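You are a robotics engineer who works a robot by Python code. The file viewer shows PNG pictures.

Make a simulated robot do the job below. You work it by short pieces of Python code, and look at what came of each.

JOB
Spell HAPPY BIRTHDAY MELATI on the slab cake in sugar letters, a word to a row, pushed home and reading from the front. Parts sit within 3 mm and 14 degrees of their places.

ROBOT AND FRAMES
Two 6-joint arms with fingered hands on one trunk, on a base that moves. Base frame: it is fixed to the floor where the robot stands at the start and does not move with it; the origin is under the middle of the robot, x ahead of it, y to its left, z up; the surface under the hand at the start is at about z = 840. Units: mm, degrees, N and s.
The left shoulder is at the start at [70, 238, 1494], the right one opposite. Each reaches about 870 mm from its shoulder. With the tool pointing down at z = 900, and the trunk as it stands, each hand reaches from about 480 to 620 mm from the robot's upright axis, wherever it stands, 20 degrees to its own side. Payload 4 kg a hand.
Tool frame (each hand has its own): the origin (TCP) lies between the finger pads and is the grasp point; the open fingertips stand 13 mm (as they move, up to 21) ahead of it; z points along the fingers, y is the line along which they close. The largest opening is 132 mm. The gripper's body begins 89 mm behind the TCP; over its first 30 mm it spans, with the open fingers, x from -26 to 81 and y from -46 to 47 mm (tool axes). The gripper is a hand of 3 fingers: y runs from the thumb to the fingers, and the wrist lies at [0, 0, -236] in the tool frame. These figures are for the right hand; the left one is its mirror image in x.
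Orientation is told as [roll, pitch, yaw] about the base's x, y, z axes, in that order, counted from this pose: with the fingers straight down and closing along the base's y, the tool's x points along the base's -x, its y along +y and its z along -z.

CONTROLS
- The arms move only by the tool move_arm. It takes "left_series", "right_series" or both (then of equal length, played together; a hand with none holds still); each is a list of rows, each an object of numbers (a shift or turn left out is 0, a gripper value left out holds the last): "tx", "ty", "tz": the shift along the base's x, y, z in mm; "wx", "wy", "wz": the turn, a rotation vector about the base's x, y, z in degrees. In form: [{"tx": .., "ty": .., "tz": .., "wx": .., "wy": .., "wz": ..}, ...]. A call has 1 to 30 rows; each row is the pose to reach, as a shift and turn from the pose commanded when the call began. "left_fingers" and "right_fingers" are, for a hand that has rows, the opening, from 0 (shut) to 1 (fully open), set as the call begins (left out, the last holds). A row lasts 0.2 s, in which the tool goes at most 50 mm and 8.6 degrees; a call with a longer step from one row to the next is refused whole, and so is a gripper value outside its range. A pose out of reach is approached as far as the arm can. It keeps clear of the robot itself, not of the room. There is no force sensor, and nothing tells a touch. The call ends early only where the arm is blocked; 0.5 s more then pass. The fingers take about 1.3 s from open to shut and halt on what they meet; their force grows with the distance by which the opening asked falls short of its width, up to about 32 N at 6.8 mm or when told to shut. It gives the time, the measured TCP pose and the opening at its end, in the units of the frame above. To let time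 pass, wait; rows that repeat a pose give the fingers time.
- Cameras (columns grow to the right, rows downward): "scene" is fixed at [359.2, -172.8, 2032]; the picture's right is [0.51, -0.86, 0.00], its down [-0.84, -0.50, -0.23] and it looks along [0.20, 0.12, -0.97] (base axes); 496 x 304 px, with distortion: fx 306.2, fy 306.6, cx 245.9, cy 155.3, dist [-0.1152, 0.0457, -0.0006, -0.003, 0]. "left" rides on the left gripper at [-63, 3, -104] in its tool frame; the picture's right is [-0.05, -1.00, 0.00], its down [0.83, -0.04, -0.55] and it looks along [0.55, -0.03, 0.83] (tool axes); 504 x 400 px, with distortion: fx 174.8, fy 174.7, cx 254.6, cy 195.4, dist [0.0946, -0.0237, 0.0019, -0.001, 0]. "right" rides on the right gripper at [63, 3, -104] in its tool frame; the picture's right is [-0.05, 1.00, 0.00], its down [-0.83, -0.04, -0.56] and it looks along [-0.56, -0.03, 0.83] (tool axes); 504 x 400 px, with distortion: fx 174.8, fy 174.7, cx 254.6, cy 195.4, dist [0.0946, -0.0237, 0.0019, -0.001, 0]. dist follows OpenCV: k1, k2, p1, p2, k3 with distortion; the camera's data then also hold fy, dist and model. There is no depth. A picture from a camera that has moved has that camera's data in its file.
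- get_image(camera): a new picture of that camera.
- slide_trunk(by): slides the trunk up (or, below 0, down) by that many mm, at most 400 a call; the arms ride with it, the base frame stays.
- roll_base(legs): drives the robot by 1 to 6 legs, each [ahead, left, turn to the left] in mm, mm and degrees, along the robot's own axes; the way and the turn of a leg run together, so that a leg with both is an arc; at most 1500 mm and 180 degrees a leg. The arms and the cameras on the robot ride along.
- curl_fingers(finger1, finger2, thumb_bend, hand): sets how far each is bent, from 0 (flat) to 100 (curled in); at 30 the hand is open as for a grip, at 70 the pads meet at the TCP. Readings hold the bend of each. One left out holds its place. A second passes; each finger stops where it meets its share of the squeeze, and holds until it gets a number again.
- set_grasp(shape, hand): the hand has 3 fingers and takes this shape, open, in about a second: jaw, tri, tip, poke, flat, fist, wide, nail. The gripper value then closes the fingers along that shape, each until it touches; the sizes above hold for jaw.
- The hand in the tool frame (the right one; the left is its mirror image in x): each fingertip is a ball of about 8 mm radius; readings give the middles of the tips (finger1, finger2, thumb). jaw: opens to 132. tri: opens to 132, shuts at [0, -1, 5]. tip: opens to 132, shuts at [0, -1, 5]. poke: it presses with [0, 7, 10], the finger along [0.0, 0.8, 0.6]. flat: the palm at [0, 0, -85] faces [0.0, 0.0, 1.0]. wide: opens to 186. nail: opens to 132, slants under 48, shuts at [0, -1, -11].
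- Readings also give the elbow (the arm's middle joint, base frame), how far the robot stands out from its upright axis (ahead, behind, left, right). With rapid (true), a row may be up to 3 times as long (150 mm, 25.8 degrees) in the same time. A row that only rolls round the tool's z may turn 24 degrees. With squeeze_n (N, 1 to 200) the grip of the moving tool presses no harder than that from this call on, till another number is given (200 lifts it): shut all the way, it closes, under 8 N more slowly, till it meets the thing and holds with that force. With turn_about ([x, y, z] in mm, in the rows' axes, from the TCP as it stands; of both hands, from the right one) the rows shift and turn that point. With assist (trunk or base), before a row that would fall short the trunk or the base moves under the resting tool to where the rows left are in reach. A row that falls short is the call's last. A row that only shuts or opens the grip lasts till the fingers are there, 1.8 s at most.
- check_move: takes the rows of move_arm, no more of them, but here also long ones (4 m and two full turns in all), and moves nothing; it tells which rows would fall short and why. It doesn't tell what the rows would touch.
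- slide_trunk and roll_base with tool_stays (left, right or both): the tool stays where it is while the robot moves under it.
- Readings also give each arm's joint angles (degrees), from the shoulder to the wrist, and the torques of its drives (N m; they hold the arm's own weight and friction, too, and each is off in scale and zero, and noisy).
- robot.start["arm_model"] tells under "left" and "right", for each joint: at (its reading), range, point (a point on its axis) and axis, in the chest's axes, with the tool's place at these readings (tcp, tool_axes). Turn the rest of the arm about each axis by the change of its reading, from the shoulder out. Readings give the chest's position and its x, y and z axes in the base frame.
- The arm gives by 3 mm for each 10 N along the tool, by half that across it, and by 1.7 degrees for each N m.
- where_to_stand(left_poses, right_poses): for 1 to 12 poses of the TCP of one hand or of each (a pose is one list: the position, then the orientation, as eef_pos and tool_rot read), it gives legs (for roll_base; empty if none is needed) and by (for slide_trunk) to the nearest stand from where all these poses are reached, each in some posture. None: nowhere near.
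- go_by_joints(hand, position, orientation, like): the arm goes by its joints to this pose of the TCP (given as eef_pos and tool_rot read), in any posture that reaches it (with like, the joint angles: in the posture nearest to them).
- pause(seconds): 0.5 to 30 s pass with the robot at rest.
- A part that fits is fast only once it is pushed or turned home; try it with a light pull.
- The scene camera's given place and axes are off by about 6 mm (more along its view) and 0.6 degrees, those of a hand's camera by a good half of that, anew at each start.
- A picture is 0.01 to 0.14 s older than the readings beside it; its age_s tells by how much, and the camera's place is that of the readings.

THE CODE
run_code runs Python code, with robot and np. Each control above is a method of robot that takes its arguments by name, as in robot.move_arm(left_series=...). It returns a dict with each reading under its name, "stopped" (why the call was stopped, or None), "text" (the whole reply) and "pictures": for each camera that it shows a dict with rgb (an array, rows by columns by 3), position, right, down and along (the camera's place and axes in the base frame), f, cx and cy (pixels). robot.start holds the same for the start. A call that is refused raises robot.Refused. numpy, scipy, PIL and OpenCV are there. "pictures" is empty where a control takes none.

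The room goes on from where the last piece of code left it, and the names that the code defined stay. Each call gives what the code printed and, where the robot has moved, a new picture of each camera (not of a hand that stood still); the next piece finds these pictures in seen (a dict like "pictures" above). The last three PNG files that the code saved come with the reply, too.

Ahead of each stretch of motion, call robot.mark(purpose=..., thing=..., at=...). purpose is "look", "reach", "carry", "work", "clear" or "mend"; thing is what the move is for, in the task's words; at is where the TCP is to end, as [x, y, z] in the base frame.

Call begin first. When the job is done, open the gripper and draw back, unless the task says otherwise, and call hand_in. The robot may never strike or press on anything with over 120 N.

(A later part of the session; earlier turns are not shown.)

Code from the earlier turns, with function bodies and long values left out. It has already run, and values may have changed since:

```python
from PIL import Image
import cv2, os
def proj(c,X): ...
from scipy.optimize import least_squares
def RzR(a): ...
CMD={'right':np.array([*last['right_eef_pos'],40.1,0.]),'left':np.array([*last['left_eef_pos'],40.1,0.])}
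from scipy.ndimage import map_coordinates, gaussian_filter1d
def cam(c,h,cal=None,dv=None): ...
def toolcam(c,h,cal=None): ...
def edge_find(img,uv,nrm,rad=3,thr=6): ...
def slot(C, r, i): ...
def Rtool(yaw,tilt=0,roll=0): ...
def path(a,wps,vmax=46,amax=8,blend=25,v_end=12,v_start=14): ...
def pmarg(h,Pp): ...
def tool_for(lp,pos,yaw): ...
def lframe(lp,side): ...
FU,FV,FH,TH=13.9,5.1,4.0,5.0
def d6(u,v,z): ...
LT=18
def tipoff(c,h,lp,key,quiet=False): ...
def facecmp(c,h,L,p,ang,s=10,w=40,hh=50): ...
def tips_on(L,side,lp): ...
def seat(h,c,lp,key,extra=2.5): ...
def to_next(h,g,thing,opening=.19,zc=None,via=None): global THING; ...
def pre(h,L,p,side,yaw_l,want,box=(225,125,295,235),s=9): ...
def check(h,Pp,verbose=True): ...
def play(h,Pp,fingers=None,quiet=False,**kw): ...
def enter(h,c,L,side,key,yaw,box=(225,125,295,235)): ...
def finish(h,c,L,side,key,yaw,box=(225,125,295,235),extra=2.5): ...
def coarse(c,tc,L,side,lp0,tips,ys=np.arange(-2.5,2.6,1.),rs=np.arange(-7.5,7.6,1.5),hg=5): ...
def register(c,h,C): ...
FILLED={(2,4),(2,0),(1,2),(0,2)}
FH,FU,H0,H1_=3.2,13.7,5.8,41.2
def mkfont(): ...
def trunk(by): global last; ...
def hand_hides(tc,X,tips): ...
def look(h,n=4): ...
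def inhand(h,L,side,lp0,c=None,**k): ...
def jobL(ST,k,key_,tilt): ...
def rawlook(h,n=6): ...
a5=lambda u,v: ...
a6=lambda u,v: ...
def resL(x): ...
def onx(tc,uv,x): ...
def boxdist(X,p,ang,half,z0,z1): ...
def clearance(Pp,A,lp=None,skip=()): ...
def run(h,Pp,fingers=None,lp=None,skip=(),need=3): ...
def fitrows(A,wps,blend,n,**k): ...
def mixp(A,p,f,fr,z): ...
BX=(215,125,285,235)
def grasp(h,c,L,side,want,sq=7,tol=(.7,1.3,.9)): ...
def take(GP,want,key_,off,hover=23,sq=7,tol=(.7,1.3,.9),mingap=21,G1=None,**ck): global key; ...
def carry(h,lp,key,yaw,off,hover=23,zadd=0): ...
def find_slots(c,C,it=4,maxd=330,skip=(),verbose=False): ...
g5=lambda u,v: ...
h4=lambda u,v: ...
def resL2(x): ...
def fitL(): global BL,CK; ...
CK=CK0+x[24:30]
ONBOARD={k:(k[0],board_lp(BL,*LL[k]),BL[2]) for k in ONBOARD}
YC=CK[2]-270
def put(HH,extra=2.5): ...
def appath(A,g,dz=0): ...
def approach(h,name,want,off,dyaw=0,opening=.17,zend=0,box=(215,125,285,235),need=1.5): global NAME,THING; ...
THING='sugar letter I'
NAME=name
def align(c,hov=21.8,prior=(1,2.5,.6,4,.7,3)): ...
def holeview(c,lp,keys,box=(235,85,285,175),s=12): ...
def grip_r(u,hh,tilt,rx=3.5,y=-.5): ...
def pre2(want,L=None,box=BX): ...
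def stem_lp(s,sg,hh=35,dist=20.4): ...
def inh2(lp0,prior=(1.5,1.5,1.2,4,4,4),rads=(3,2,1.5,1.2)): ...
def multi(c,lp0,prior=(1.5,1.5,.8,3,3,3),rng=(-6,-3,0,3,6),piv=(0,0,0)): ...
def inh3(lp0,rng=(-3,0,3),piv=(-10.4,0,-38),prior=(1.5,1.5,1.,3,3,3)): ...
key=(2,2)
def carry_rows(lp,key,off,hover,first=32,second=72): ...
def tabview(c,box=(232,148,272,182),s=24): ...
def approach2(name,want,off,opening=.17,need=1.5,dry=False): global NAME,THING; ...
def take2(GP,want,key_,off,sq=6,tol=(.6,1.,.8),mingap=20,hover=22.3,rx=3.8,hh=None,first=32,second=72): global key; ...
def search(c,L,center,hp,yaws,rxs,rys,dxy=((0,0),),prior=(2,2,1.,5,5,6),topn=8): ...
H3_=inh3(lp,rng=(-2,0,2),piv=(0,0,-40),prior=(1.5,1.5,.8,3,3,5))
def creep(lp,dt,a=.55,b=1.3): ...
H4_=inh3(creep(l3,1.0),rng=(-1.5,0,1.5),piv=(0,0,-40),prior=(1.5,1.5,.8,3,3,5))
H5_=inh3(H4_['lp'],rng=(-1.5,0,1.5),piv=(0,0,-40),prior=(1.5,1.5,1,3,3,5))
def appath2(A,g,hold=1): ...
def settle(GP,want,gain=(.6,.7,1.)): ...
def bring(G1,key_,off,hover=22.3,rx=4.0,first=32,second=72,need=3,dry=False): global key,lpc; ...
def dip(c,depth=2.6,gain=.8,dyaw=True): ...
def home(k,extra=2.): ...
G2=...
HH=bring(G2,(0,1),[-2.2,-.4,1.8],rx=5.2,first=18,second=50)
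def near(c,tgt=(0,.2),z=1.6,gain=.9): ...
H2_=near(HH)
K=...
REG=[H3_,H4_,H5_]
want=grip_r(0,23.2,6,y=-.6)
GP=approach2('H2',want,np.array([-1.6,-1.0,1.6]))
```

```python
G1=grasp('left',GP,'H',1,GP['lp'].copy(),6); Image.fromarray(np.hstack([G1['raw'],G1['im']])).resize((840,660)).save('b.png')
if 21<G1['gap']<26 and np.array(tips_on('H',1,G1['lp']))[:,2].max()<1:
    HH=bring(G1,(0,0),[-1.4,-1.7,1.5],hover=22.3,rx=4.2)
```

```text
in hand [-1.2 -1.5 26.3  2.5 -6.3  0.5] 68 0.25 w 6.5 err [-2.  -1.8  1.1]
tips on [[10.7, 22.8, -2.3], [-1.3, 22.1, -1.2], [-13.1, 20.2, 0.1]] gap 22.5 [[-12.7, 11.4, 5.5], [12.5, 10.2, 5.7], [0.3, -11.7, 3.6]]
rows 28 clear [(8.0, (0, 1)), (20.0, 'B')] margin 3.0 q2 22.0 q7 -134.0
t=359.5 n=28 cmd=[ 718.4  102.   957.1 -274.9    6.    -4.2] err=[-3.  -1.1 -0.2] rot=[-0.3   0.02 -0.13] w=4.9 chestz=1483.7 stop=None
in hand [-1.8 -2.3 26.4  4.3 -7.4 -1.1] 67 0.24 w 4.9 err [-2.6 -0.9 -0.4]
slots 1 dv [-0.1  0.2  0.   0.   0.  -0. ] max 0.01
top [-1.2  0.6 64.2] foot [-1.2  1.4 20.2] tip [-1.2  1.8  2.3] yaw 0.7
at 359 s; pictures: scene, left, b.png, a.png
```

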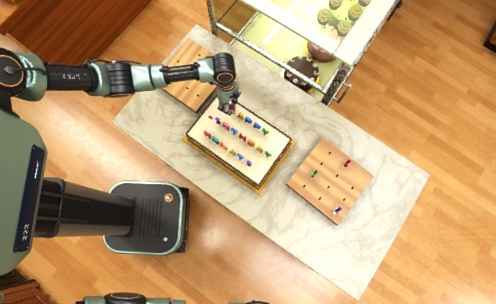

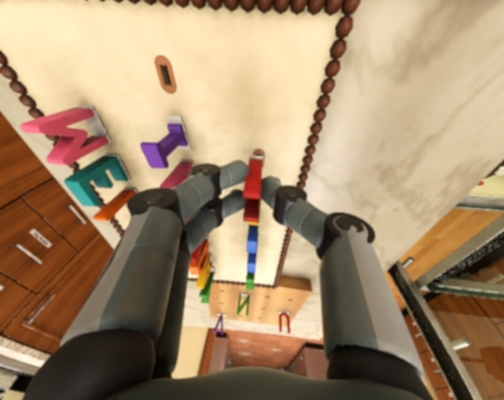

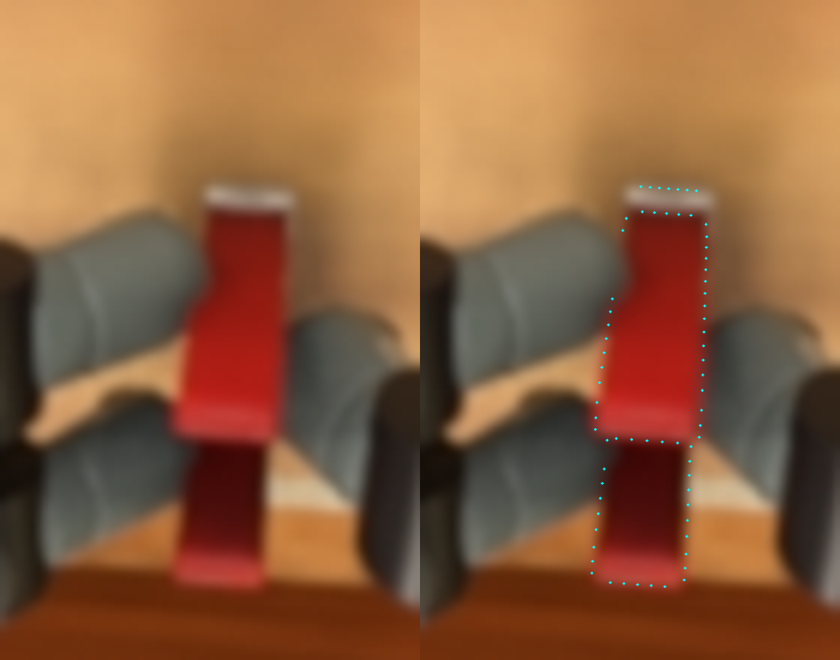

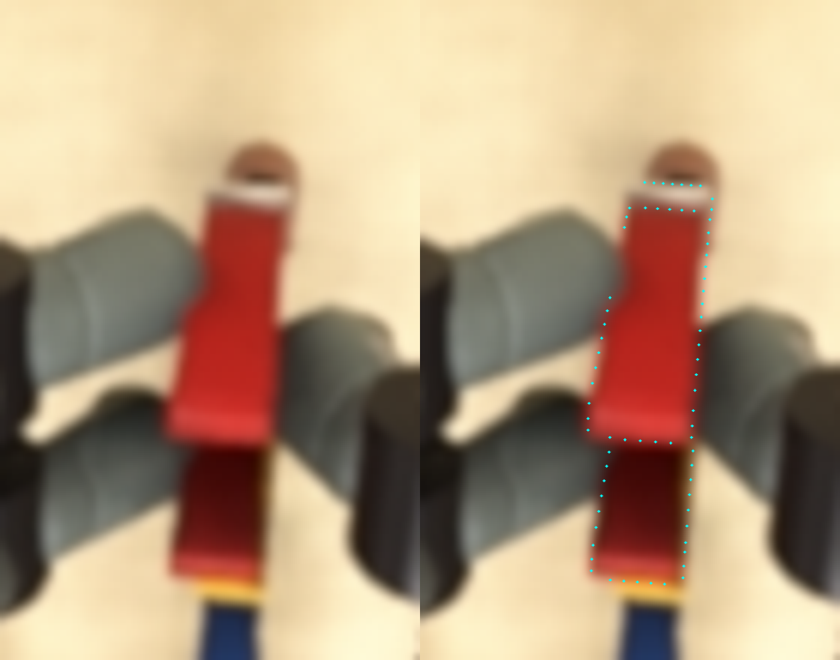

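```python
def ringpts(k,a=5.5,r=4.85,ts=np.radians(np.arange(10,171,10))):
    RK=RzR(CK[2]); p=slot(CK,*k); X=np.array([p+RK@[r*np.cos(t),a+r*np.sin(t),0] for t in ts]); N=np.array([RK@[np.cos(t),np.sin(t),0] for t in ts]); return X,N
def ringoff(c,k,**kw):
    cc=cam(c,'left'); X,N=ringpts(k,**kw); uv=proj(cc,X); d=proj(cc,X+N*.5)-uv; sc=np.linalg.norm(d,axis=1)/.5; n=d/np.linalg.norm(d,axis=1,keepdims=True)
    e,ok=edge_find(c['rgb'],uv,n,1.6,6); off=((e-uv)*n).sum(1)/sc; return np.where(ok,off,np.nan)
for c,k in ((HH,(1,0)),(H2_,(0,0)),(K,(0,0)),(H4_,(1,0)),(H2_,(0,1)),(HH,(0,0))): print(k,ringoff(c,k).round(1))
```

```text
(1, 0) [ 0.4  0.3  0.3  0.2  0.   0.1  0.1  0.1 -0.  -0.1 -0.1  0.   0.1  0.2  0.3  0.3  0.5]
(0, 0) [0.4 0.3 0.4 0.3 0.2 0.2 0.2 0.1 0.1 0.1 0.1 0.2 0.2 0.2 0.2 0.2 0.4]
(0, 0) [ 0.4  0.4  0.2  0.2  0.1  0.  -0.  -0.1 -0.  -0.  -0.1 -0.1  0.   0.1  0.1  0.   0.2]
(1, 0) [ 0.4  0.4  0.2  0.2  0.   0.1  0.   0.   0.  -0.1  0.  -0.1  0.1  0.1  0.2  0.3  0.3]
(0, 1) [0.5 0.5 0.4 0.4 0.3 0.3 0.4 0.3 0.2 0.3 0.3 0.4 0.3 0.4 0.5 0.3 0.4]
(0, 0) [-0.3 -0.2 -0.1 -0.   0.2  0.2  0.4  0.6  0.8  1.   1.1  nan  nan  nan  nan  nan  nan]
at 359 s; pictures: none, as the robot has not moved
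```

```python
BASE=np.array([.42,.38,.3,.25,.13,.12,.12,.08,.05,.04,.04,.06,.12,.18,.23,.22,.33])
_register=register
def register(c,h,C):
    _register(c,h,C); ks=list(c['slots']); X=[slot(C,*k) for k in ks]; uv=np.array(list(c['slots'].values())); d0=np.array(c.get('dv',np.zeros(6)),float) if ks else np.zeros(6); c['dv']=d0
    if key in FILLED: return
    Xr,N=ringpts(key); Xr=Xr+N*BASE[:,None]
    for it,rad in enumerate((2.2,1.5,1.2)):
        cc=cam(c,h); u0=proj(cc,Xr); d=proj(cc,Xr+N*.5)-u0; n=d/np.linalg.norm(d,axis=1,keepdims=True); e,ok=edge_find(c['rgb'],u0,n,rad,6)
        # only points whose inside is the brown ring and whose outside is icing, clear of the held letter
        smp=lambda q: np.stack([map_coordinates(c['rgb'][...,j].astype(float),[q[:,1],q[:,0]],order=1) for j in range(3)],-1)
        ins,out=smp(e-n*1.3),smp(e+n*1.6); ok&=(ins[:,2]<.68*out[:,2])&(out[:,1]>150)&(ins[:,0]>ins[:,2]*1.35)
        if 'lp' in c:
            R,t=lframe(c['lp'],1); F=proj(cc,np.array([cc['ptool']+cc['Rtool']@(t+R@[-FU,w,0]) for w in(-FV,FV)])); ed=(F[1]-F[0])/np.linalg.norm(F[1]-F[0]); nn=np.array([ed[1],-ed[0]]); nn*=np.sign(-nn[1]); ok&=((e-F[0])@nn>1.3)
        if ok.sum()<6: print('ring end not seen',ok.sum()); c['dv']=d0; return
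        def f(dd):
            cc=cam(c,h,dv=dd); r=[((proj(cc,Xr[ok])-e[ok])*n[ok]).sum(1)/.3,dd/[.8,.8,.8,.12,.12,.12]]
            if ks: r.append(((proj(cc,X)-uv)/.35).ravel())
            return np.concatenate(r)
        s=least_squares(f,c['dv'],loss='soft_l1'); c['dv']=s.x
    print('with ring',ok.sum(),'dv',s.x.round(1),'rms',(np.sqrt(np.mean(s.fun[:ok.sum()]**2))*.3).round(2))
register(HH,'left',CK); tipoff(HH,'left',HH['lp'],key); print(ringoff(HH,key).round(1))
Image.fromarray(tabview(HH,box=(240,142,276,172),s=20)).save('b.png')
```

```text
slots 1 dv [-0.1  0.2  0.   0.   0.  -0. ] max 0.01
with ring 17 dv [ 0.9  0.2  2.1  0.  -0.  -0. ] rms 0.08
top [-0.3  0.7 66.3] foot [-0.3  1.5 22.3] tip [-0.3  1.9  4.3] yaw 0.7
[0.5 0.4 0.3 0.2 0.2 0.  0.1 0.1 0.1 0.1 0.1 0.2 0.2 0.2 0.2 0.2 0.4]
at 359 s; pictures: b.png
```

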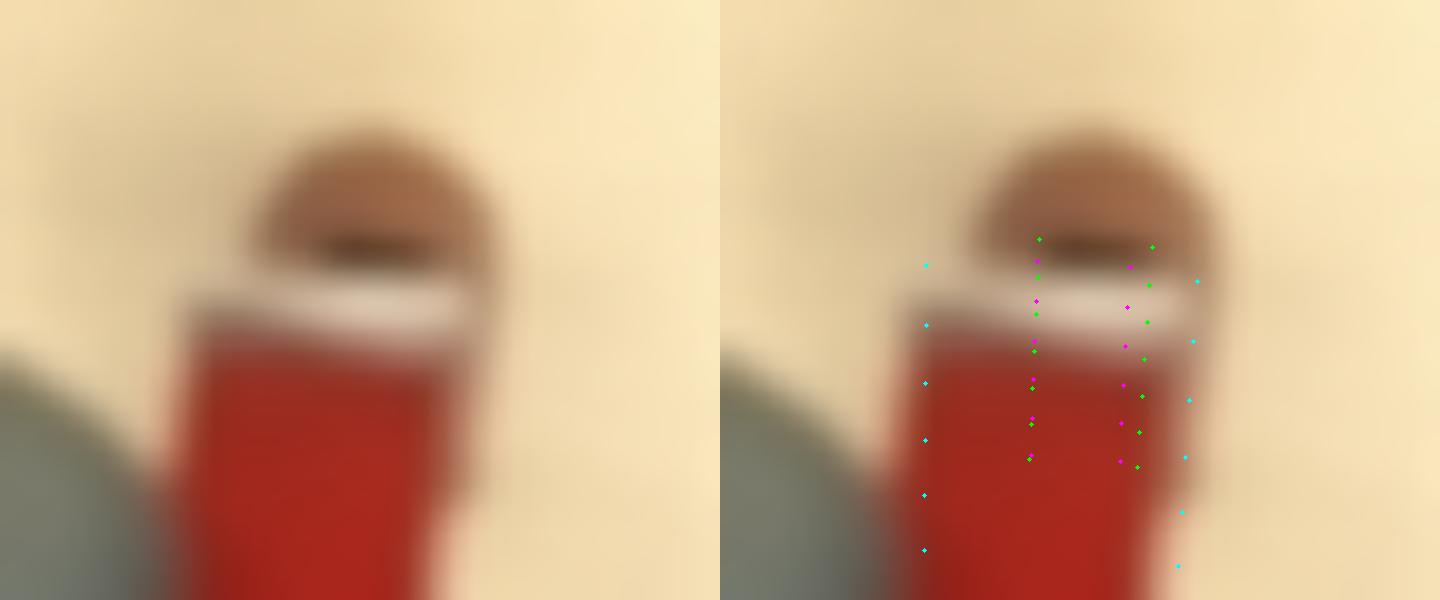

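```python
H2_=near(HH,tgt=(0,.1),z=1.9,gain=.85); REG+=[HH,H2_]
if np.abs(H2_['o'][2][:2]).max()<1.3:
    k=dip(H2_)
    if k['ok']: K=home(k,1.8)
```

```text
t=360.3 n=2 cmd=[ 718.5  100.5  954.7 -275.3    6.    -4.2] err=[-0.5 -1.3  1.1] rot=[-0.19  0.11 -0.13] w=4.9 chestz=1483.6 stop=None
in hand [-1.9 -1.8 26.3  3.7 -7.6 -0.6] 66 0.17 w 4.9 err [-0.9 -1.4  0.5]
slots 1 dv [-0.7  0.9  0.2  0.   0.  -0. ] max 0.03
with ring 17 dv [-0.3  0.8  1.1  0.   0.  -0. ] rms 0.07
top [ 0.4 -0.8 63.9] foot [-0.1  0.3 19.9] tip [-0.3  0.8  1.9] yaw -0.3
t=361.3 n=3 cmd=[ 718.7   99.8  950.2 -275.1    6.    -4.2] err=[-1.8 -1.2  1.7] rot=[-0.18  0.21  0.2 ] w=4.9 chestz=1483.7 stop=None
in hand [-2.2 -2.  26.4  4.1 -8.2 -0.5] 69 0.13 w 4.9 err [-2.2 -0.8  1.2]
slots 1 dv [ 0.3  0.2 -0.2 -0.  -0.  -0. ] max 0.02
with ring 15 dv [ 0.7  0.2  0.7  0.  -0.  -0. ] rms 0.06
top [ 0.2 -1.8 59.5] foot [-0.1 -0.2 15.6] tip [-0.2  0.4 -2.4] yaw 0.1
entered dz 0.3
t=362.6 n=5 cmd=[ 718.7   99.8  932.8 -275.1    6.    -4.2] err=[-1.6 -0.9  3. ] rot=[-0.19  0.11  0.21] w=6.0 chestz=1482.9 stop=None
in hand [-2.2 -1.9 25.6  4.1 -7.8 -0.8] 72 0.17 w 6.0 err [-1.5 -0.5  2.5]
slots 1 dv [-0.4  0.3  0.2  0.   0.   0. ] max 0.02
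ring end not seen 0
top [-0.3 -0.9 43.8] foot [-0.4  0.4 -0.2] tip [ -0.5   0.9 -18.2] yaw 0.5
home
at 363 s; pictures: scene, left, a.png
```

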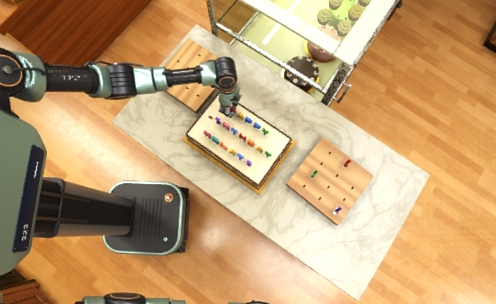

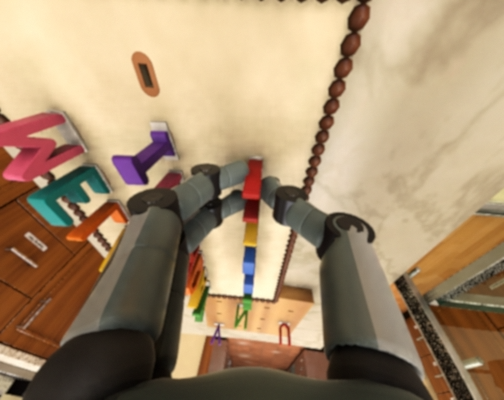

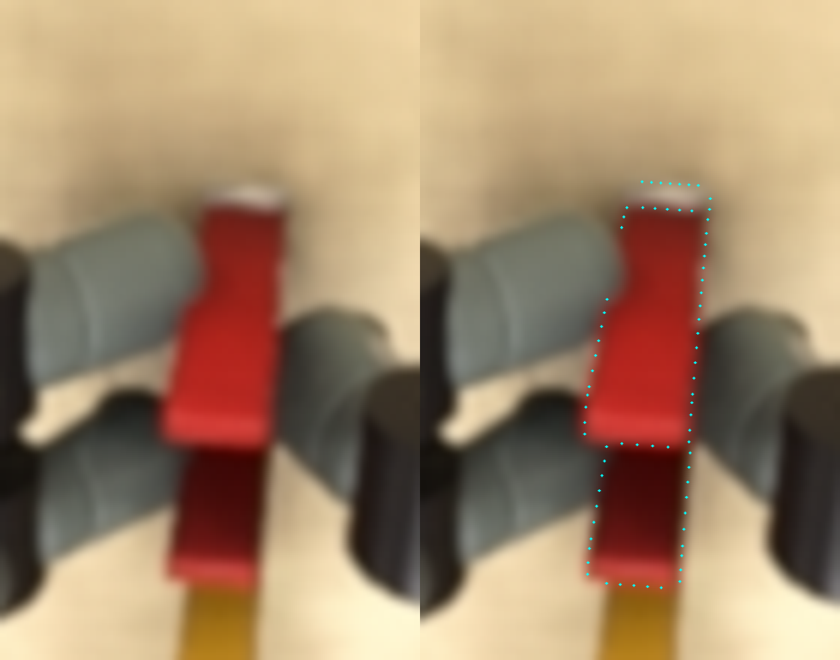

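```python
want=grip_r(-.8,23.7,18,y=-.6); print(want.round(1),np.array(tips_on('B',1,want)).tolist())
approach2('B',want,np.array([-1.8,-1.5,1.4]),dry=True)
print(facecmp.__name__); Image.fromarray(facecmp(GP,'left','B',ONBOARD['B'][1],ONBOARD['B'][2])).save('a.png')
```

```text
[ -6.6  -2.   27.3   3.5 -18.   -0.5] [[10.7, 27.3, -0.8], [-0.9, 24.1, -2.0], [-12.2, 19.8, -0.8]]
[[ 719.  100.  933. -275.    6.   -4.   15.]
 [ 719.  100.  942. -275.    7.   -4.   17.]
 [ 719.  100.  961. -275.    8.   -4.   21.]
 [ 719.  106.  977. -272.   10.   -4.   26.]
 [ 720.  122.  978. -266.   11.   -4.   29.]
 [ 721.  141.  979. -258.   11.   -4.   31.]
 [ 722.  160.  981. -249.   12.   -4.   34.]
 [ 723.  178.  981. -241.   13.   -4.   30.]
 [ 724.  195.  982. -233.   14.   -4.   25.]
 [ 725.  210.  981. -225.   14.   -4.   21.]
 [ 726.  226.  981. -217.   14.   -4.   18.]
 [ 727.  241.  980. -209.   15.   -4.   15.]
 [ 728.  256.  980. -200.   15.   -4.   13.]
 [ 729.  272.  979. -192.   16.   -4.   12.]
 [ 730.  287.  979. -184.   16.   -4.   10.]
 [ 731.  302.  978. -176.   17.   -4.    9.]
 [ 732.  318.  978. -168.   17.   -4.    9.]
 [ 733.  333.  978. -159.   17.   -4.    8.]
 [ 734.  348.  976. -151.   18.   -4.    8.]
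 [ 735.  363.  973. -143.   18.   -4.    8.]
 [ 735.  379.  968. -135.   18.   -4.    8.]
 [ 736.  394.  963. -127.   18.   -4.    8.]
 [ 737.  409.  957. -118.   18.   -4.    9.]
 [ 738.  425.  952. -110.   17.   -4.    9.]
 [ 739.  435.  946. -103.   17.   -4.   10.]
 [ 739.  436.  936.  -98.   18.   -4.   15.]
 [ 739.  436.  919.  -95.   18.   -4.   21.]
 [ 739.  436.  904.  -95.   18.   -4.   26.]
 [ 739.  436.  896.  -95.   18.   -4.   29.]] [(np.float64(6.0), (0, 1)), (np.float64(12.0), 'piping')]
facecmp
at 363 s; pictures: a.png
```

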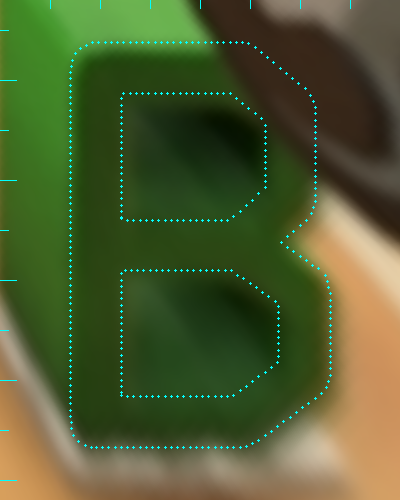

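```python
GP=approach2('B',want,np.array([-1.8,-1.5,1.4])); print((GP['lp']-want).round(1))
```

```text
rows 29 clear [(6.0, (0, 1)), (12.0, 'piping')] margin 8.0 q2 21.0 q7 -136.0
t=369.7 n=29 cmd=[738.9 435.6 896.2 -95.4  18.   -3.5] err=[-1.7 -2.3  2.2] rot=[0.12 0.18 0.01] w=21.7 chestz=1482.8 stop=None
want [ -6.6  -2.   27.3   3.5 -18.   -0.5] by arm [ -6.6  -1.8  27.9   3.3 -18.1  -0.6] fit [ -6.4  -2.7  28.    3.2 -18.1  -0.7] 71 0.16 err [-1.9 -1.7  1.9]
tips on [[10.3, 27.9, -1.3], [-1.3, 24.7, -1.4], [-12.5, 20.5, -0.5]]
[ 0.1 -0.7  0.7 -0.2 -0.1 -0.1]
at 370 s; pictures: scene, left, a.png
```

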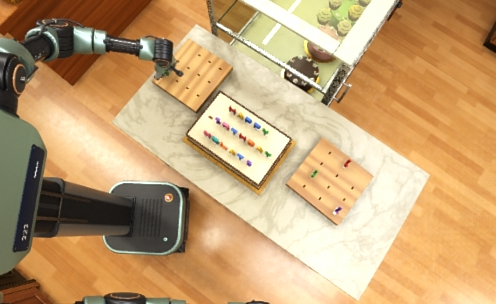

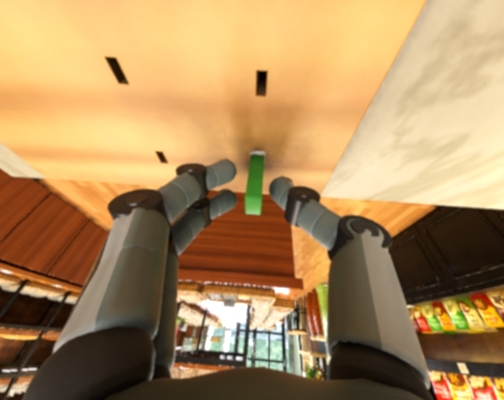

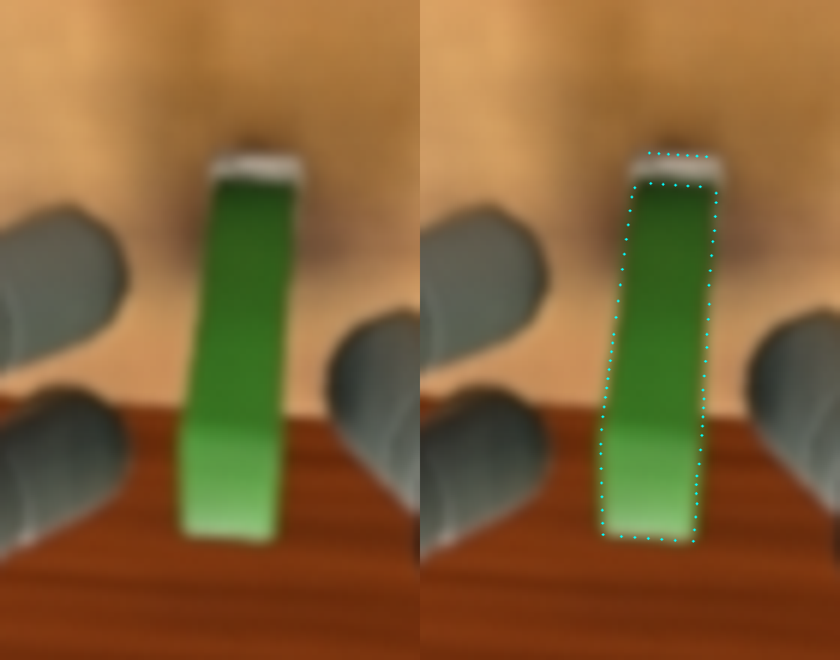

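```python
G1=grasp('left',GP,'B',1,GP['lp'].copy(),6); Image.fromarray(np.hstack([G1['raw'],G1['im']])).resize((840,660)).save('a.png')
def carry_rows(lp,key,off,hover,first=32,second=60,clear=30):
    # the last hole is at the near end of its row, so the tab need only clear the piping
    A=CMD['left'].copy(); tg=slot(CK,*key); p=tool_for(lp,tg+[0,0,hover],YC); p[:3]-=off; zhi=CK[3]+LT+clear+(p[2]-tg[2]-hover)
    wps=[mixp(A,p,0,0,A[2]+first),mixp(A,p,.03,.12,A[2]+second),mixp(A,p,.3,.35,zhi),mixp(A,p,.75,.75,zhi),mixp(A,p,1,.95,zhi-4),mixp(A,p,1,1,p[2]+8),p]
    return fitrows(A,wps,[7,25,40,40,15,4],30)
lpc=G1['lp'].copy()
Pp=carry_rows(lpc,(1,0),np.array([-1.8,-1.2,1.6]),22.5,32,55); print(np.c_[Pp,pmarg('left',Pp)[1]].round(0),clearance(Pp,CMD['left'],lpc,('B',)),check('left',Pp,False)['text'][:100])
```

```text
in hand [ -6.9  -2.6  27.5   5.1 -18.2   0.9] 59 0.23 w 5.6 err [-1.7 -0.1  1.4]
tips on [[10.9, 27.6, -0.6], [-0.7, 24.4, -1.7], [-11.9, 20.1, -1.1]] gap 23.0 [[-12.6, 10.5, 6.0], [12.0, 11.8, 4.9], [-0.1, -11.8, 3.4]]
[[ 739.  436.  904.  -95.   18.   -4.   25.]
 [ 739.  436.  920.  -95.   18.   -4.   20.]
 [ 738.  434.  932.  -99.   18.   -4.   16.]
 [ 738.  432.  938. -105.   18.   -4.   13.]
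 [ 737.  429.  946. -112.   18.   -4.   10.]
 [ 735.  422.  954. -120.   18.   -4.    7.]
 [ 730.  407.  961. -128.   18.   -4.    6.]
 [ 726.  392.  967. -137.   18.   -4.    5.]
 [ 721.  377.  974. -145.   18.   -4.    4.]
 [ 717.  362.  981. -153.   18.   -4.    3.]
 [ 713.  348.  984. -161.   18.   -4.    3.]
 [ 708.  333.  985. -170.   18.   -4.    3.]
 [ 704.  319.  985. -178.   18.   -4.    4.]
 [ 700.  305.  985. -186.   18.   -4.    4.]
 [ 696.  291.  985. -195.   18.   -5.    5.]
 [ 691.  276.  985. -203.   18.   -5.    6.]
 [ 687.  262.  985. -211.   18.   -5.    6.]
 [ 683.  248.  985. -220.   18.   -5.    8.]
 [ 679.  233.  985. -228.   18.   -5.    9.]
 [ 674.  218.  984. -236.   18.   -5.   12.]
 [ 669.  202.  983. -244.   18.   -5.   15.]
 [ 665.  186.  982. -253.   18.   -5.   18.]
 [ 661.  173.  981. -260.   18.   -5.   21.]
 [ 658.  165.  978. -266.   18.   -5.   24.]
 [ 658.  164.  972. -270.   18.   -5.   27.]
 [ 658.  164.  967. -273.   18.   -5.   29.]
 [ 658.  164.  959. -273.   18.   -5.   31.]] [(np.float64(8.0), (1, 1)), (np.float64(17.0), 'piping')] every row is in reach
left fingertips at the last pose, as now bent (base frame): [[646.0, 174.0, 95
at 371 s; pictures: scene, left, a.png
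```

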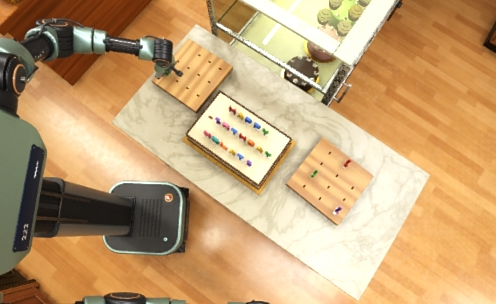

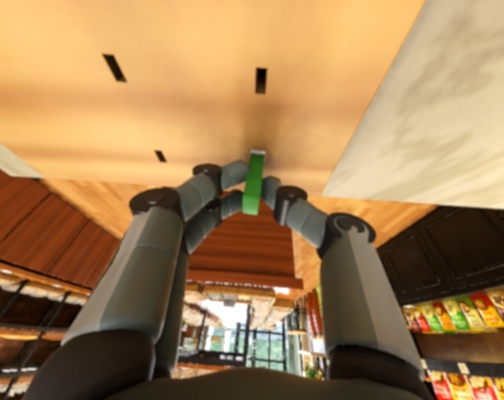

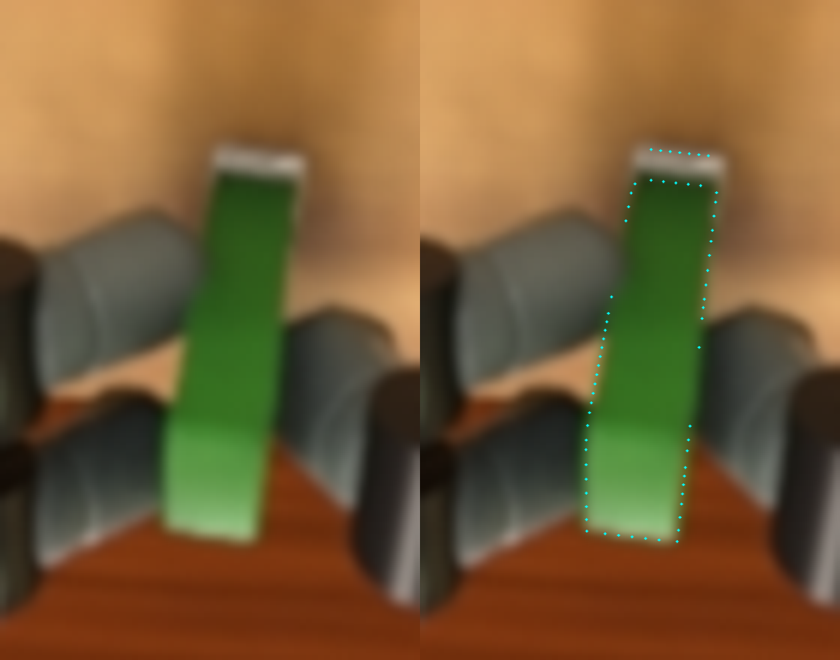

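```python
key=(1,0); lpc=G1['lp'].copy(); lpc[3]=4.8; lpc[5]=0.2
Pp=carry_rows(lpc,key,np.array([-1.8,-1.2,1.8]),22.6,32,55,clear=24); ONBOARD.pop('B',None)
robot.mark(purpose='carry',thing=THING,at=(Pp[-1,:3]-[0,0,22.6]).round(0).tolist())
run('left',Pp,lp=lpc,need=3)
HH=inhand('left','B',1,lpc,prior=(1,2.5,.7,4,1.2,3),box=BX); register(HH,'left',CK); tipoff(HH,'left',HH['lp'],key)
Image.fromarray(np.hstack([HH['raw'],HH['im']])).resize((840,660)).save('a.png')
```

```text
rows 28 clear [(8.0, (1, 1)), (11.0, 'piping')] margin 4.0 q2 34.0 q7 -125.0
t=377.0 n=28 cmd=[ 657.9  164.4  959.1 -273.9   18.1   -5. ] err=[-2.1 -0.5  1.8] rot=[0.05 0.19 0.34] w=4.6 chestz=1483.1 stop=None
in hand [ -7.3  -2.5  27.7   3.7 -17.6   1.2] 60 0.17 w 4.6 err [-1.5 -0.7  1.1]
no slots seen
with ring 17 dv [-0.1 -0.1  0.1 -0.   0.   0. ] rms 0.05
top [ 0.8  1.1 65.7] foot [-0.1  0.6 21.7] tip [-0.4  0.4  3.7] yaw -0.8
at 377 s; pictures: scene, left, a.png
```

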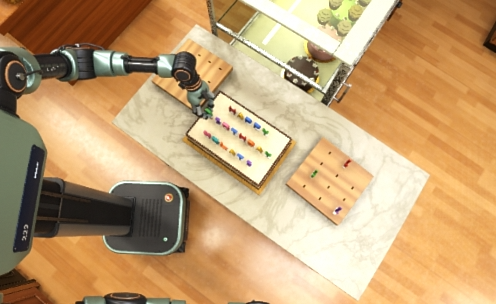

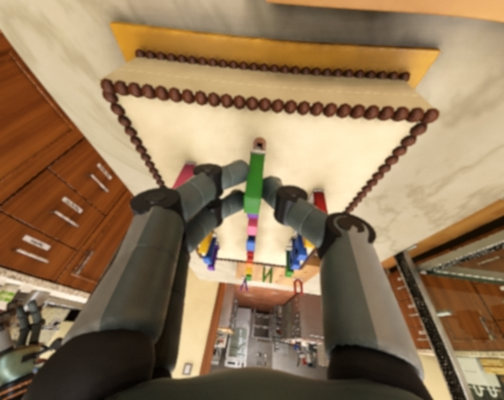

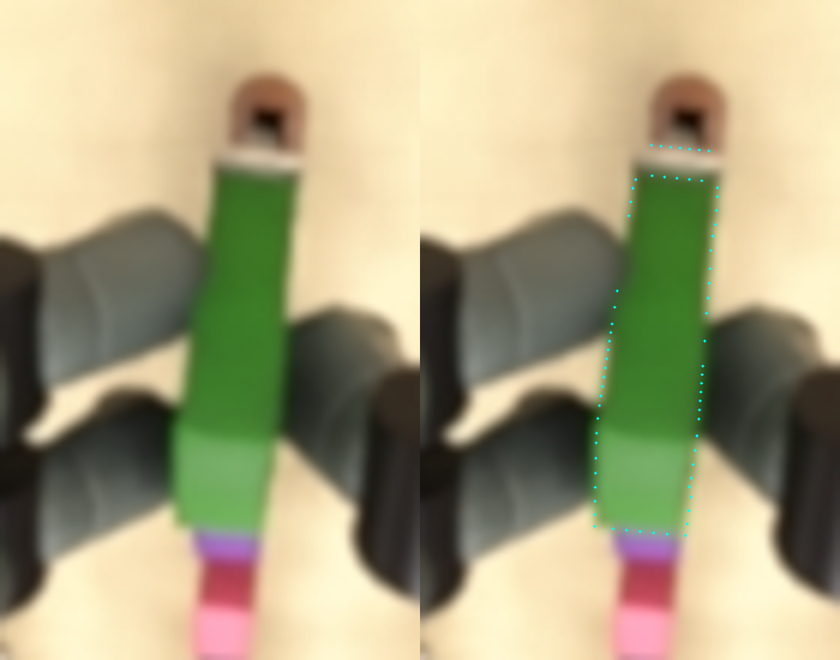

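```python
def beadline(c,side,v0,v1,zb=3.):
    cc=cam(c,'left'); RK=RzR(CK[2]); cen=np.r_[CK[:2],CK[3]+zb]; us=np.arange(96,124,.25); vs=np.arange(v0,v1,.5)
    X=cen+(np.stack(np.meshgrid(us*side,vs,[0.],indexing='xy'),-1).reshape(-1,3))@RK.T; uv=proj(cc,X)
    if uv.min()<0 or uv[:,0].max()>503 or uv[:,1].max()>399: return None
    gch=map_coordinates(c['rgb'][...,1].astype(float),[uv[:,1],uv[:,0]],order=1).reshape(len(vs),len(us)); m=np.clip((135-gch)/40,0,1)
    return (m*us).sum()/m.sum(), m.sum()/len(vs)*.25
print(RzR(CK[2]).T@(slot(CK,1,0)-np.r_[CK[:2],CK[3]]))
for nm,c in zip(['I3','I4','I5','H1','H2','B'],REG+[HH]):
    print(nm,[None if r is None else np.round(r,2).tolist() for r in (beadline(c,1,105,155),beadline(c,-1,105,155))], (cam(c,'left')['position']-slot(CK,1,0)).round(0))
Image.fromarray(tabview(HH,box=(242,133,276,160),s=22)).save('b.png')
```

```text
[  0.         133.25975069   0.        ]
I3 [[107.95, 6.76], [106.69, 6.88]] [ 31.   4. 175.]
I4 [[108.14, 6.7], [106.95, 6.93]] [ 40.  -8. 175.]
I5 [[108.12, 6.77], [106.91, 7.02]] [ 41. -10. 170.]
H1 [[108.56, 6.76], None] [ 72.  12. 144.]
H2 [[108.58, 6.89], None] [ 74.  11. 141.]
B [[106.72, 7.28], [106.51, 7.79]] [ 13.  93. 128.]
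at 377 s; pictures: b.png
```

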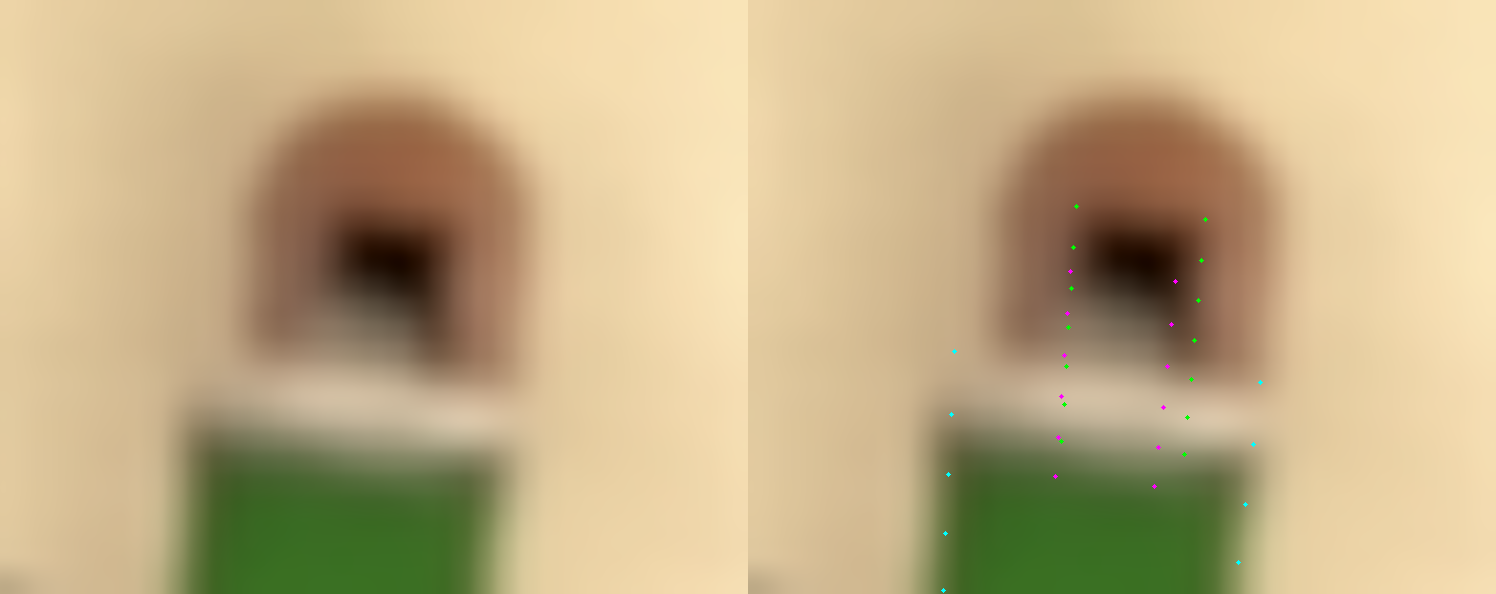

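```python
HH['dv']=HH['dv']+np.r_[RzR(CK[2])@[0,.2,.6],0,0,0]; tipoff(HH,'left',HH['lp'],key)
k=dip(HH,depth=3.0)
Image.fromarray(tabview(k,box=(242,133,276,160),s=14)).save('b.png')
if k['ok']: K=home(k,2.5)
```

```text
top [ 0.8  1.3 66.3] foot [-0.1  0.8 22.3] tip [-0.4  0.6  4.3] yaw -0.8
t=377.9 n=3 cmd=[ 658.2  163.9  951.9 -273.4   18.1   -5. ] err=[-2.9 -0.5  1.8] rot=[ 0.05  0.19 -0.13] w=4.6 chestz=1483.1 stop=None
in hand [ -7.4  -2.3  27.4   3.6 -17.6   1.6] 66 0.15 w 4.6 err [-2.1 -0.4  2.1]
no slots seen
with ring 14 dv [ 0.  -0.4  0.3 -0.  -0.   0. ] rms 0.06
top [ 0.6  0.8 59.9] foot [-0.3  0.4 15.9] tip [-0.7  0.2 -2.1] yaw -1.2
entered dz 0.6
t=379.4 n=6 cmd=[ 658.2  163.9  933.5 -273.4   18.1   -5. ] err=[-2.5 -1.9  4.4] rot=[ 0.05  0.19 -0.13] w=4.6 chestz=1482.1 stop=None
in hand [ -8.1  -2.5  25.7   4.2 -17.9   1.8] 70 0.16 w 4.6 err [-2.3 -1.5  3.8]
no slots seen
ring end not seen 0
top [ 0.2  1.1 44.3] foot [-0.2  0.8  0.3] tip [ -0.4   0.7 -17.7] yaw -1.3
home
at 379 s; pictures: scene, left, b.png, a.png
```

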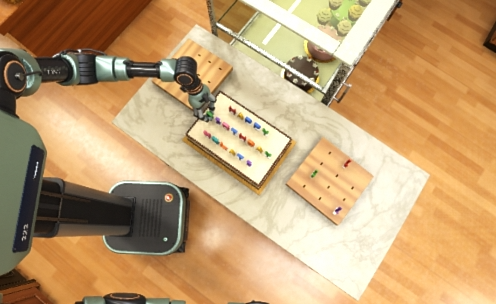

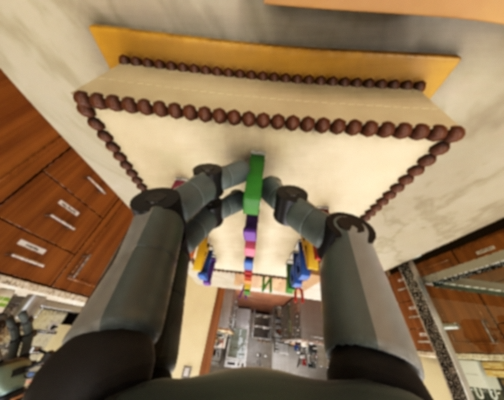

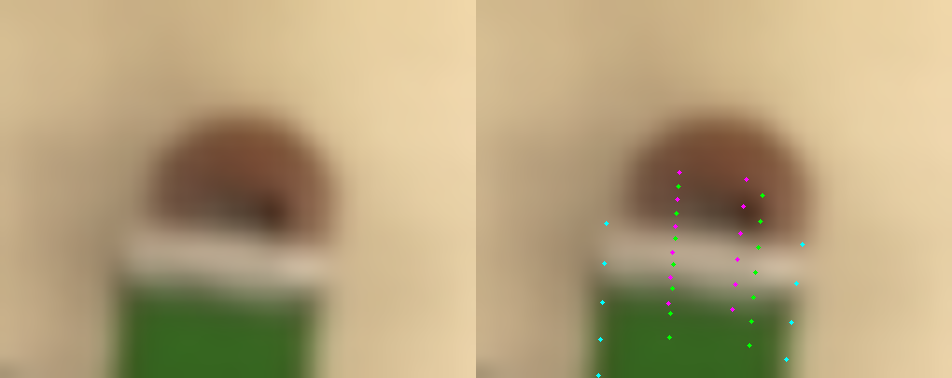

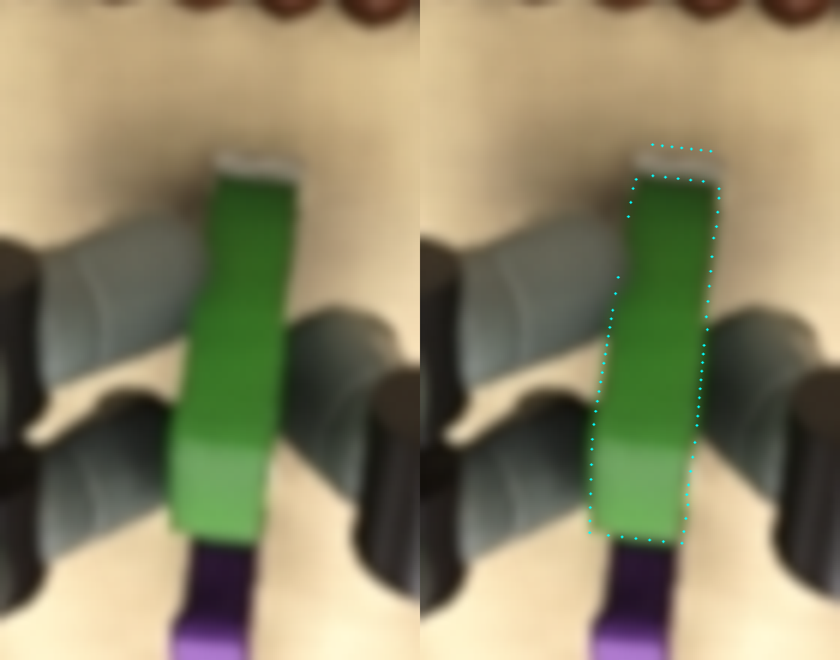

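```python
A=CMD['left'].copy()
for E_ in ([500,60,1020,-185,40,0],[490,50,1030,-185,35,0],[500,40,1030,-190,45,0],[480,60,1040,-190,40,0]):
    E_=np.array(E_,float); w0=A.copy(); w0[2]=CK[3]+44+13+16; w1=mixp(A,E_,.3,.3,1015)
    Pp=np.vstack([A,path(A,[w0,w1,E_],blend=[12,30],v_start=12,v_end=14)]); q,m=pmarg('left',Pp)
    print(E_,len(Pp),m.min().round(0),q[-1].round(0),clearance(Pp,A,None,((1,0),)),check('left',Pp,False)['text'][:60])
    R=Rtool(*E_[3:]); cp=E_[:3]+R@[-63,3,-104]; tc=toolcam(K,'left')
    P_=np.array([slot(CK,r,i)+[0,0,z] for r,i,z in((0,0,44),(0,4,44),(1,0,44),(1,7,44),(2,0,0),(2,5,0))]); print('   ',proj(tc,(P_-E_[:3])@R).round(0).tolist())
```

```text
[ 500.   60. 1020. -185.   40.    0.] 17 -14.0 [ -8. -37.   0. 100. -69. -66. -33.] [(np.float64(7.0), (1, 1)), (np.float64(13.0), 'piping')] left hand would fall short: row 12, 13, 14, 15, 16, 17 (row 
    [[280.0, 194.0], [202.0, 190.0], [323.0, 183.0], [152.0, 175.0], [313.0, 132.0], [162.0, 123.0]]
[ 490.   50. 1030. -185.   35.    0.] 17 -15.0 [ -5. -38.   0. 101. -65. -71. -37.] [(np.float64(7.0), (1, 1)), (np.float64(13.0), 'piping')] left hand would fall short: row 12, 13, 14, 15, 16, 17 (row 
    [[284.0, 201.0], [208.0, 198.0], [326.0, 188.0], [164.0, 182.0], [315.0, 140.0], [178.0, 132.0]]
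[ 500.   40. 1030. -190.   45.    0.] 17 -16.0 [ -9. -39.   0.  98. -75. -59. -33.] [(np.float64(7.0), (1, 1)), (np.float64(13.0), 'piping')] left hand would fall short: row 12, 13, 14, 15, 16, 17 (row 
    [[301.0, 178.0], [223.0, 177.0], [350.0, 165.0], [178.0, 163.0], [341.0, 109.0], [185.0, 110.0]]
[ 480.   60. 1040. -190.   40.    0.] 17 -22.0 [-13. -45.   0. 105. -73. -59. -41.] [(np.float64(7.0), (1, 1)), (np.float64(13.0), 'piping')] left hand would fall short: row 12, 13, 14, 15, 16, 17 (row 
    [[289.0, 187.0], [217.0, 186.0], [330.0, 174.0], [174.0, 173.0], [316.0, 125.0], [182.0, 126.0]]
at 379 s; pictures: scene
```

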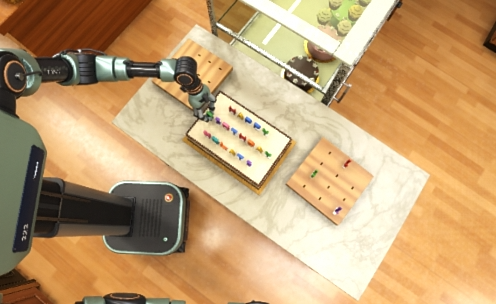

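```python
import itertools
tc=toolcam(K,'left'); keys=sorted(FILLED); PL=np.array([slot(CK,*k)+[0,0,z] for k in keys for z in (0,40)])
cands=np.array([[x,y,z,yw,tl,0] for x in (520,550,580,610) for y in (40,80,120,160,200) for z in (1020,1045,1070) for yw in (-185,-200,-215,-230) for tl in (15,25,35,45)],float)
q,m=pmarg('left',cands); ok=m>6; print(ok.sum(),len(keys))
tipsO=np.array([[-12,74,5],[12,74,5],[0,-75,4.]]); out=[]
for E_,mm in zip(cands[ok],m[ok]):
    R=Rtool(*E_[3:]); X=(PL-E_[:3])@R; uv=proj(tc,X); vis=(uv[:,0]>8)&(uv[:,0]<496)&(uv[:,1]>8)&((uv[:,1]<160)|((abs(uv[:,0]-254)<85)&(uv[:,1]<300)))
    cp=E_[:3]+R@tc['position']; d=PL-cp; front=np.mean(d[:,0]/np.linalg.norm(d,axis=1)); out.append((vis.sum(),front,np.linalg.norm(d,axis=1).mean(),mm,E_))
out.sort(key=lambda t:-(t[0]+t[1]*20-t[2]/40))
for o in out[:12]: print(o[0],round(o[1],2),round(o[2]),round(o[3]),o[4])
```

```text
619 19
38 0.64 214 9 [ 610.   40. 1020. -185.   35.    0.]
37 0.69 226 8 [ 580.   40. 1020. -215.   45.    0.]
38 0.65 241 11 [ 580.   80. 1020. -215.   45.    0.]
37 0.69 235 7 [ 580.   40. 1020. -200.   35.    0.]
38 0.68 266 7 [ 550.   80. 1020. -215.   35.    0.]
38 0.67 256 6 [ 580.  120. 1020. -200.   45.    0.]
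38 0.65 259 14 [ 550.   80. 1020. -230.   45.    0.]
38 0.67 281 7 [ 550.  120. 1020. -215.   45.    0.]
37 0.65 232 12 [ 580.   40. 1020. -215.   35.    0.]
38 0.59 226 15 [ 610.   80. 1020. -200.   35.    0.]
38 0.61 247 15 [ 580.   80. 1020. -215.   35.    0.]
37 0.67 253 7 [ 580.  120. 1020. -185.   35.    0.]
at 379 s; pictures: none, as the robot has not moved
```

```python
A=CMD['left'].copy(); E_=np.array([552,85,1030,-222,38,0.]); w0=A.copy(); w0[2]=CK[3]+44+13+24
P1=np.vstack([A,path(A,[w0],v_start=12,v_end=30)]); P2=path(w0,[mixp(w0,E_,.4,.4,1022),E_],v_start=22,v_end=14)
print(pmarg('left',P2)[1].round(0),check('left',np.vstack([P1,P2]),False)['text'][:40])
if pmarg('left',P2)[1].min()>3:
    robot.mark(purpose='clear',thing='sugar letter B',at=E_[:3].tolist())
    run('left',P1,.17,skip=((1,0),),need=3)
    run('left',P2,1.0,need=10)
    FV_=look('left',10); Image.fromarray(cv2.resize(FV_['rgb'][60:260,110:400],None,fx=5,fy=5,interpolation=cv2.INTER_CUBIC)).save('a.png')
```

```text
[22. 19. 16. 14. 14. 14. 14. 15. 13. 11.] left hand would fall short: row 15 (row 
rows 5 clear [(7.0, (1, 1)), (13.0, 'piping')] margin 23.0 q2 32.0 q7 -128.0
t=381.6 n=5 cmd=[ 658.2  163.9  991.  -273.4   18.1   -5. ] err=[-2.  -0.3  1.1] rot=[ 0.14 -0.01 -0.07] w=21.0 chestz=1483.1 stop=None
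rows 10 clear [(22.0, (1, 0)), (32.0, (1, 1))] margin 10.0 q2 -13.0 q7 -116.0
left hand would fall short: row 10 (row 10: the arm would meet the robot's body; short by 7.0 mm and 3.0 degrees; no clear posture reaches the last pose from here; it does with the base -100.0 mm ahead and 0.0 to the left; it does with the tool turned by [-13.0, -2.0, -7.0] degrees about the base axes; with assist the robot looks for a place from which the rows are in reach)
left fingertips at the last pose, as now bent (base frame): [[533.0, 73.0, 1019.0], [547.0, 61.0, 1035.0], [566.0, 98.0, 1028.0]]
[[ 653.  160.  995. -271.   19.   -5.   -5.   38.    0.   99.   50.  -77. -116.]
 [ 643.  152. 1002. -266.   21.   -4.   -8.   37.    0.  104.   48.  -74. -108.]
 [ 628.  142. 1013. -259.   24.   -4.  -10.   35.    0.  109.   42.  -73.  -98.]
 [ 614.  131. 1021. -252.   26.   -3.  -12.   31.    0.  114.   33.  -73.  -90.]
 [ 599.  120. 1024. -245.   29.   -2.  -13.   23.    0.  117.   22.  -73.  -84.]
 [ 585.  110. 1026. -238.   32.   -2.  -14.   14.    0.  119.   10.  -73.  -81.]
 [ 572.  100. 1028. -232.   34.   -1.  -14.    3.    0.  120.   -2.  -72.  -79.]
 [ 562.   92. 1029. -227.   36.   -0.  -15.   -5.    0.  120.  -12.  -69.  -78.]
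 [ 555.   87. 1030. -224.   37.   -0.  -15.  -10.    0.  119.  -18.  -67.  -77.]
 [ 552.   85. 1030. -222.   38.    0.  -15.  -13.    0.  119.  -21.  -66.  -76.]]
Traceback (most recent call last):
  File "code171", line 7, in <module>
    run('left',P2,1.0,need=10)
    ~~~^^^^^^^^^^^^^^^^^^^^^^^
  File "code78", line 22, in run
    return play(h,Pp,fingers)
  File "code49", line 5, in play
    if 'every row is in reach' not in rr['text']: print(rr['text']); print(np.c_[Pp,pmarg(h,Pp)[0]].round(0)); raise RuntimeError('not in reach; nothing moved')
                                                                                                               ^^^^^^^^^^^^^^^^^^^^^^^^^^^^^^^^^^^^^^^^^^^^^^^^^
RuntimeError: not in reach; nothing moved
at 382 s; pictures: scene, left
```

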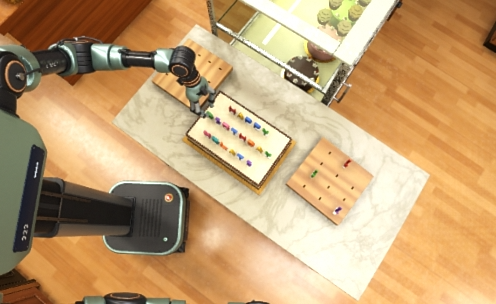

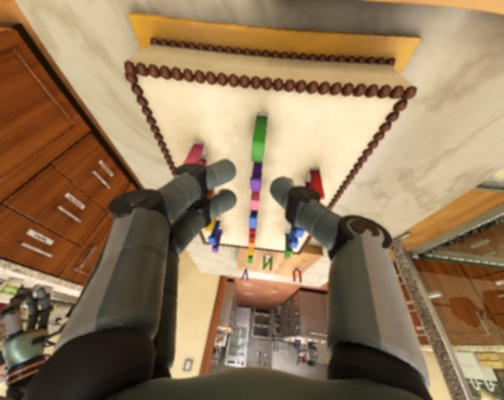

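```python
A=CMD['left'].copy()
cands=np.array([[x,y,z,yw,tl,0] for x in (560,580,600,620) for y in (50,75,100,130) for z in (1030,1045) for yw in (-200,-210,-220,-230) for tl in (25,32,40)],float)
q,m=pmarg('left',cands); ok=(m>8)&(q[:,1]>2); out=[]
for E_,mm,qq in zip(cands[ok],m[ok],q[ok]):
    R=Rtool(*E_[3:]); X=(PL-E_[:3])@R; uv=proj(tc,X); vis=(uv[:,0]>8)&(uv[:,0]<496)&(uv[:,1]>8)&((uv[:,1]<160)|((abs(uv[:,0]-254)<85)&(uv[:,1]<300)))
    cp=E_[:3]+R@tc['position']; d=PL-cp; front=np.mean(d[:,0]/np.linalg.norm(d,axis=1)); out.append((vis.sum(),front,np.linalg.norm(d,axis=1).mean(),mm,E_,qq))
out.sort(key=lambda t:-(t[0]+t[1]*20-t[2]/40))
for o in out[:6]:
    E_=o[4]; P2=path(A,[mixp(A,E_,.4,.4,1022),E_],v_start=14,v_end=14)
    print(o[0],round(o[1],2),round(o[2]),round(o[3]),E_,o[5][:4].round(0),check('left',np.vstack([P2,E_+[-12,0,0,0,0,0]]),False)['text'][:24])
```

```text
38 0.52 260 14 [ 580.  100. 1030. -230.   40.    0.] [-17.   2.   0. 120.] every row is in reach
le
38 0.51 269 13 [ 580.  100. 1045. -230.   40.    0.] [-17.   2.   0. 123.] every row is in reach
le
38 0.5 264 15 [ 580.  100. 1030. -230.   32.    0.] [-12.   4.   0. 119.] every row is in reach
le
38 0.48 252 16 [ 620.  130. 1030. -210.   40.    0.] [-15.   2.   0. 118.] every row is in reach
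le
38 0.52 292 11 [ 560.  130. 1030. -230.   32.    0.] [-18.   3.   0. 125.] every row is in reach
le
37 0.49 236 18 [ 600.   75. 1030. -230.   40.    0.] [-11.   3.   0. 115.] every row is in reach
le
at 382 s; pictures: scene
```

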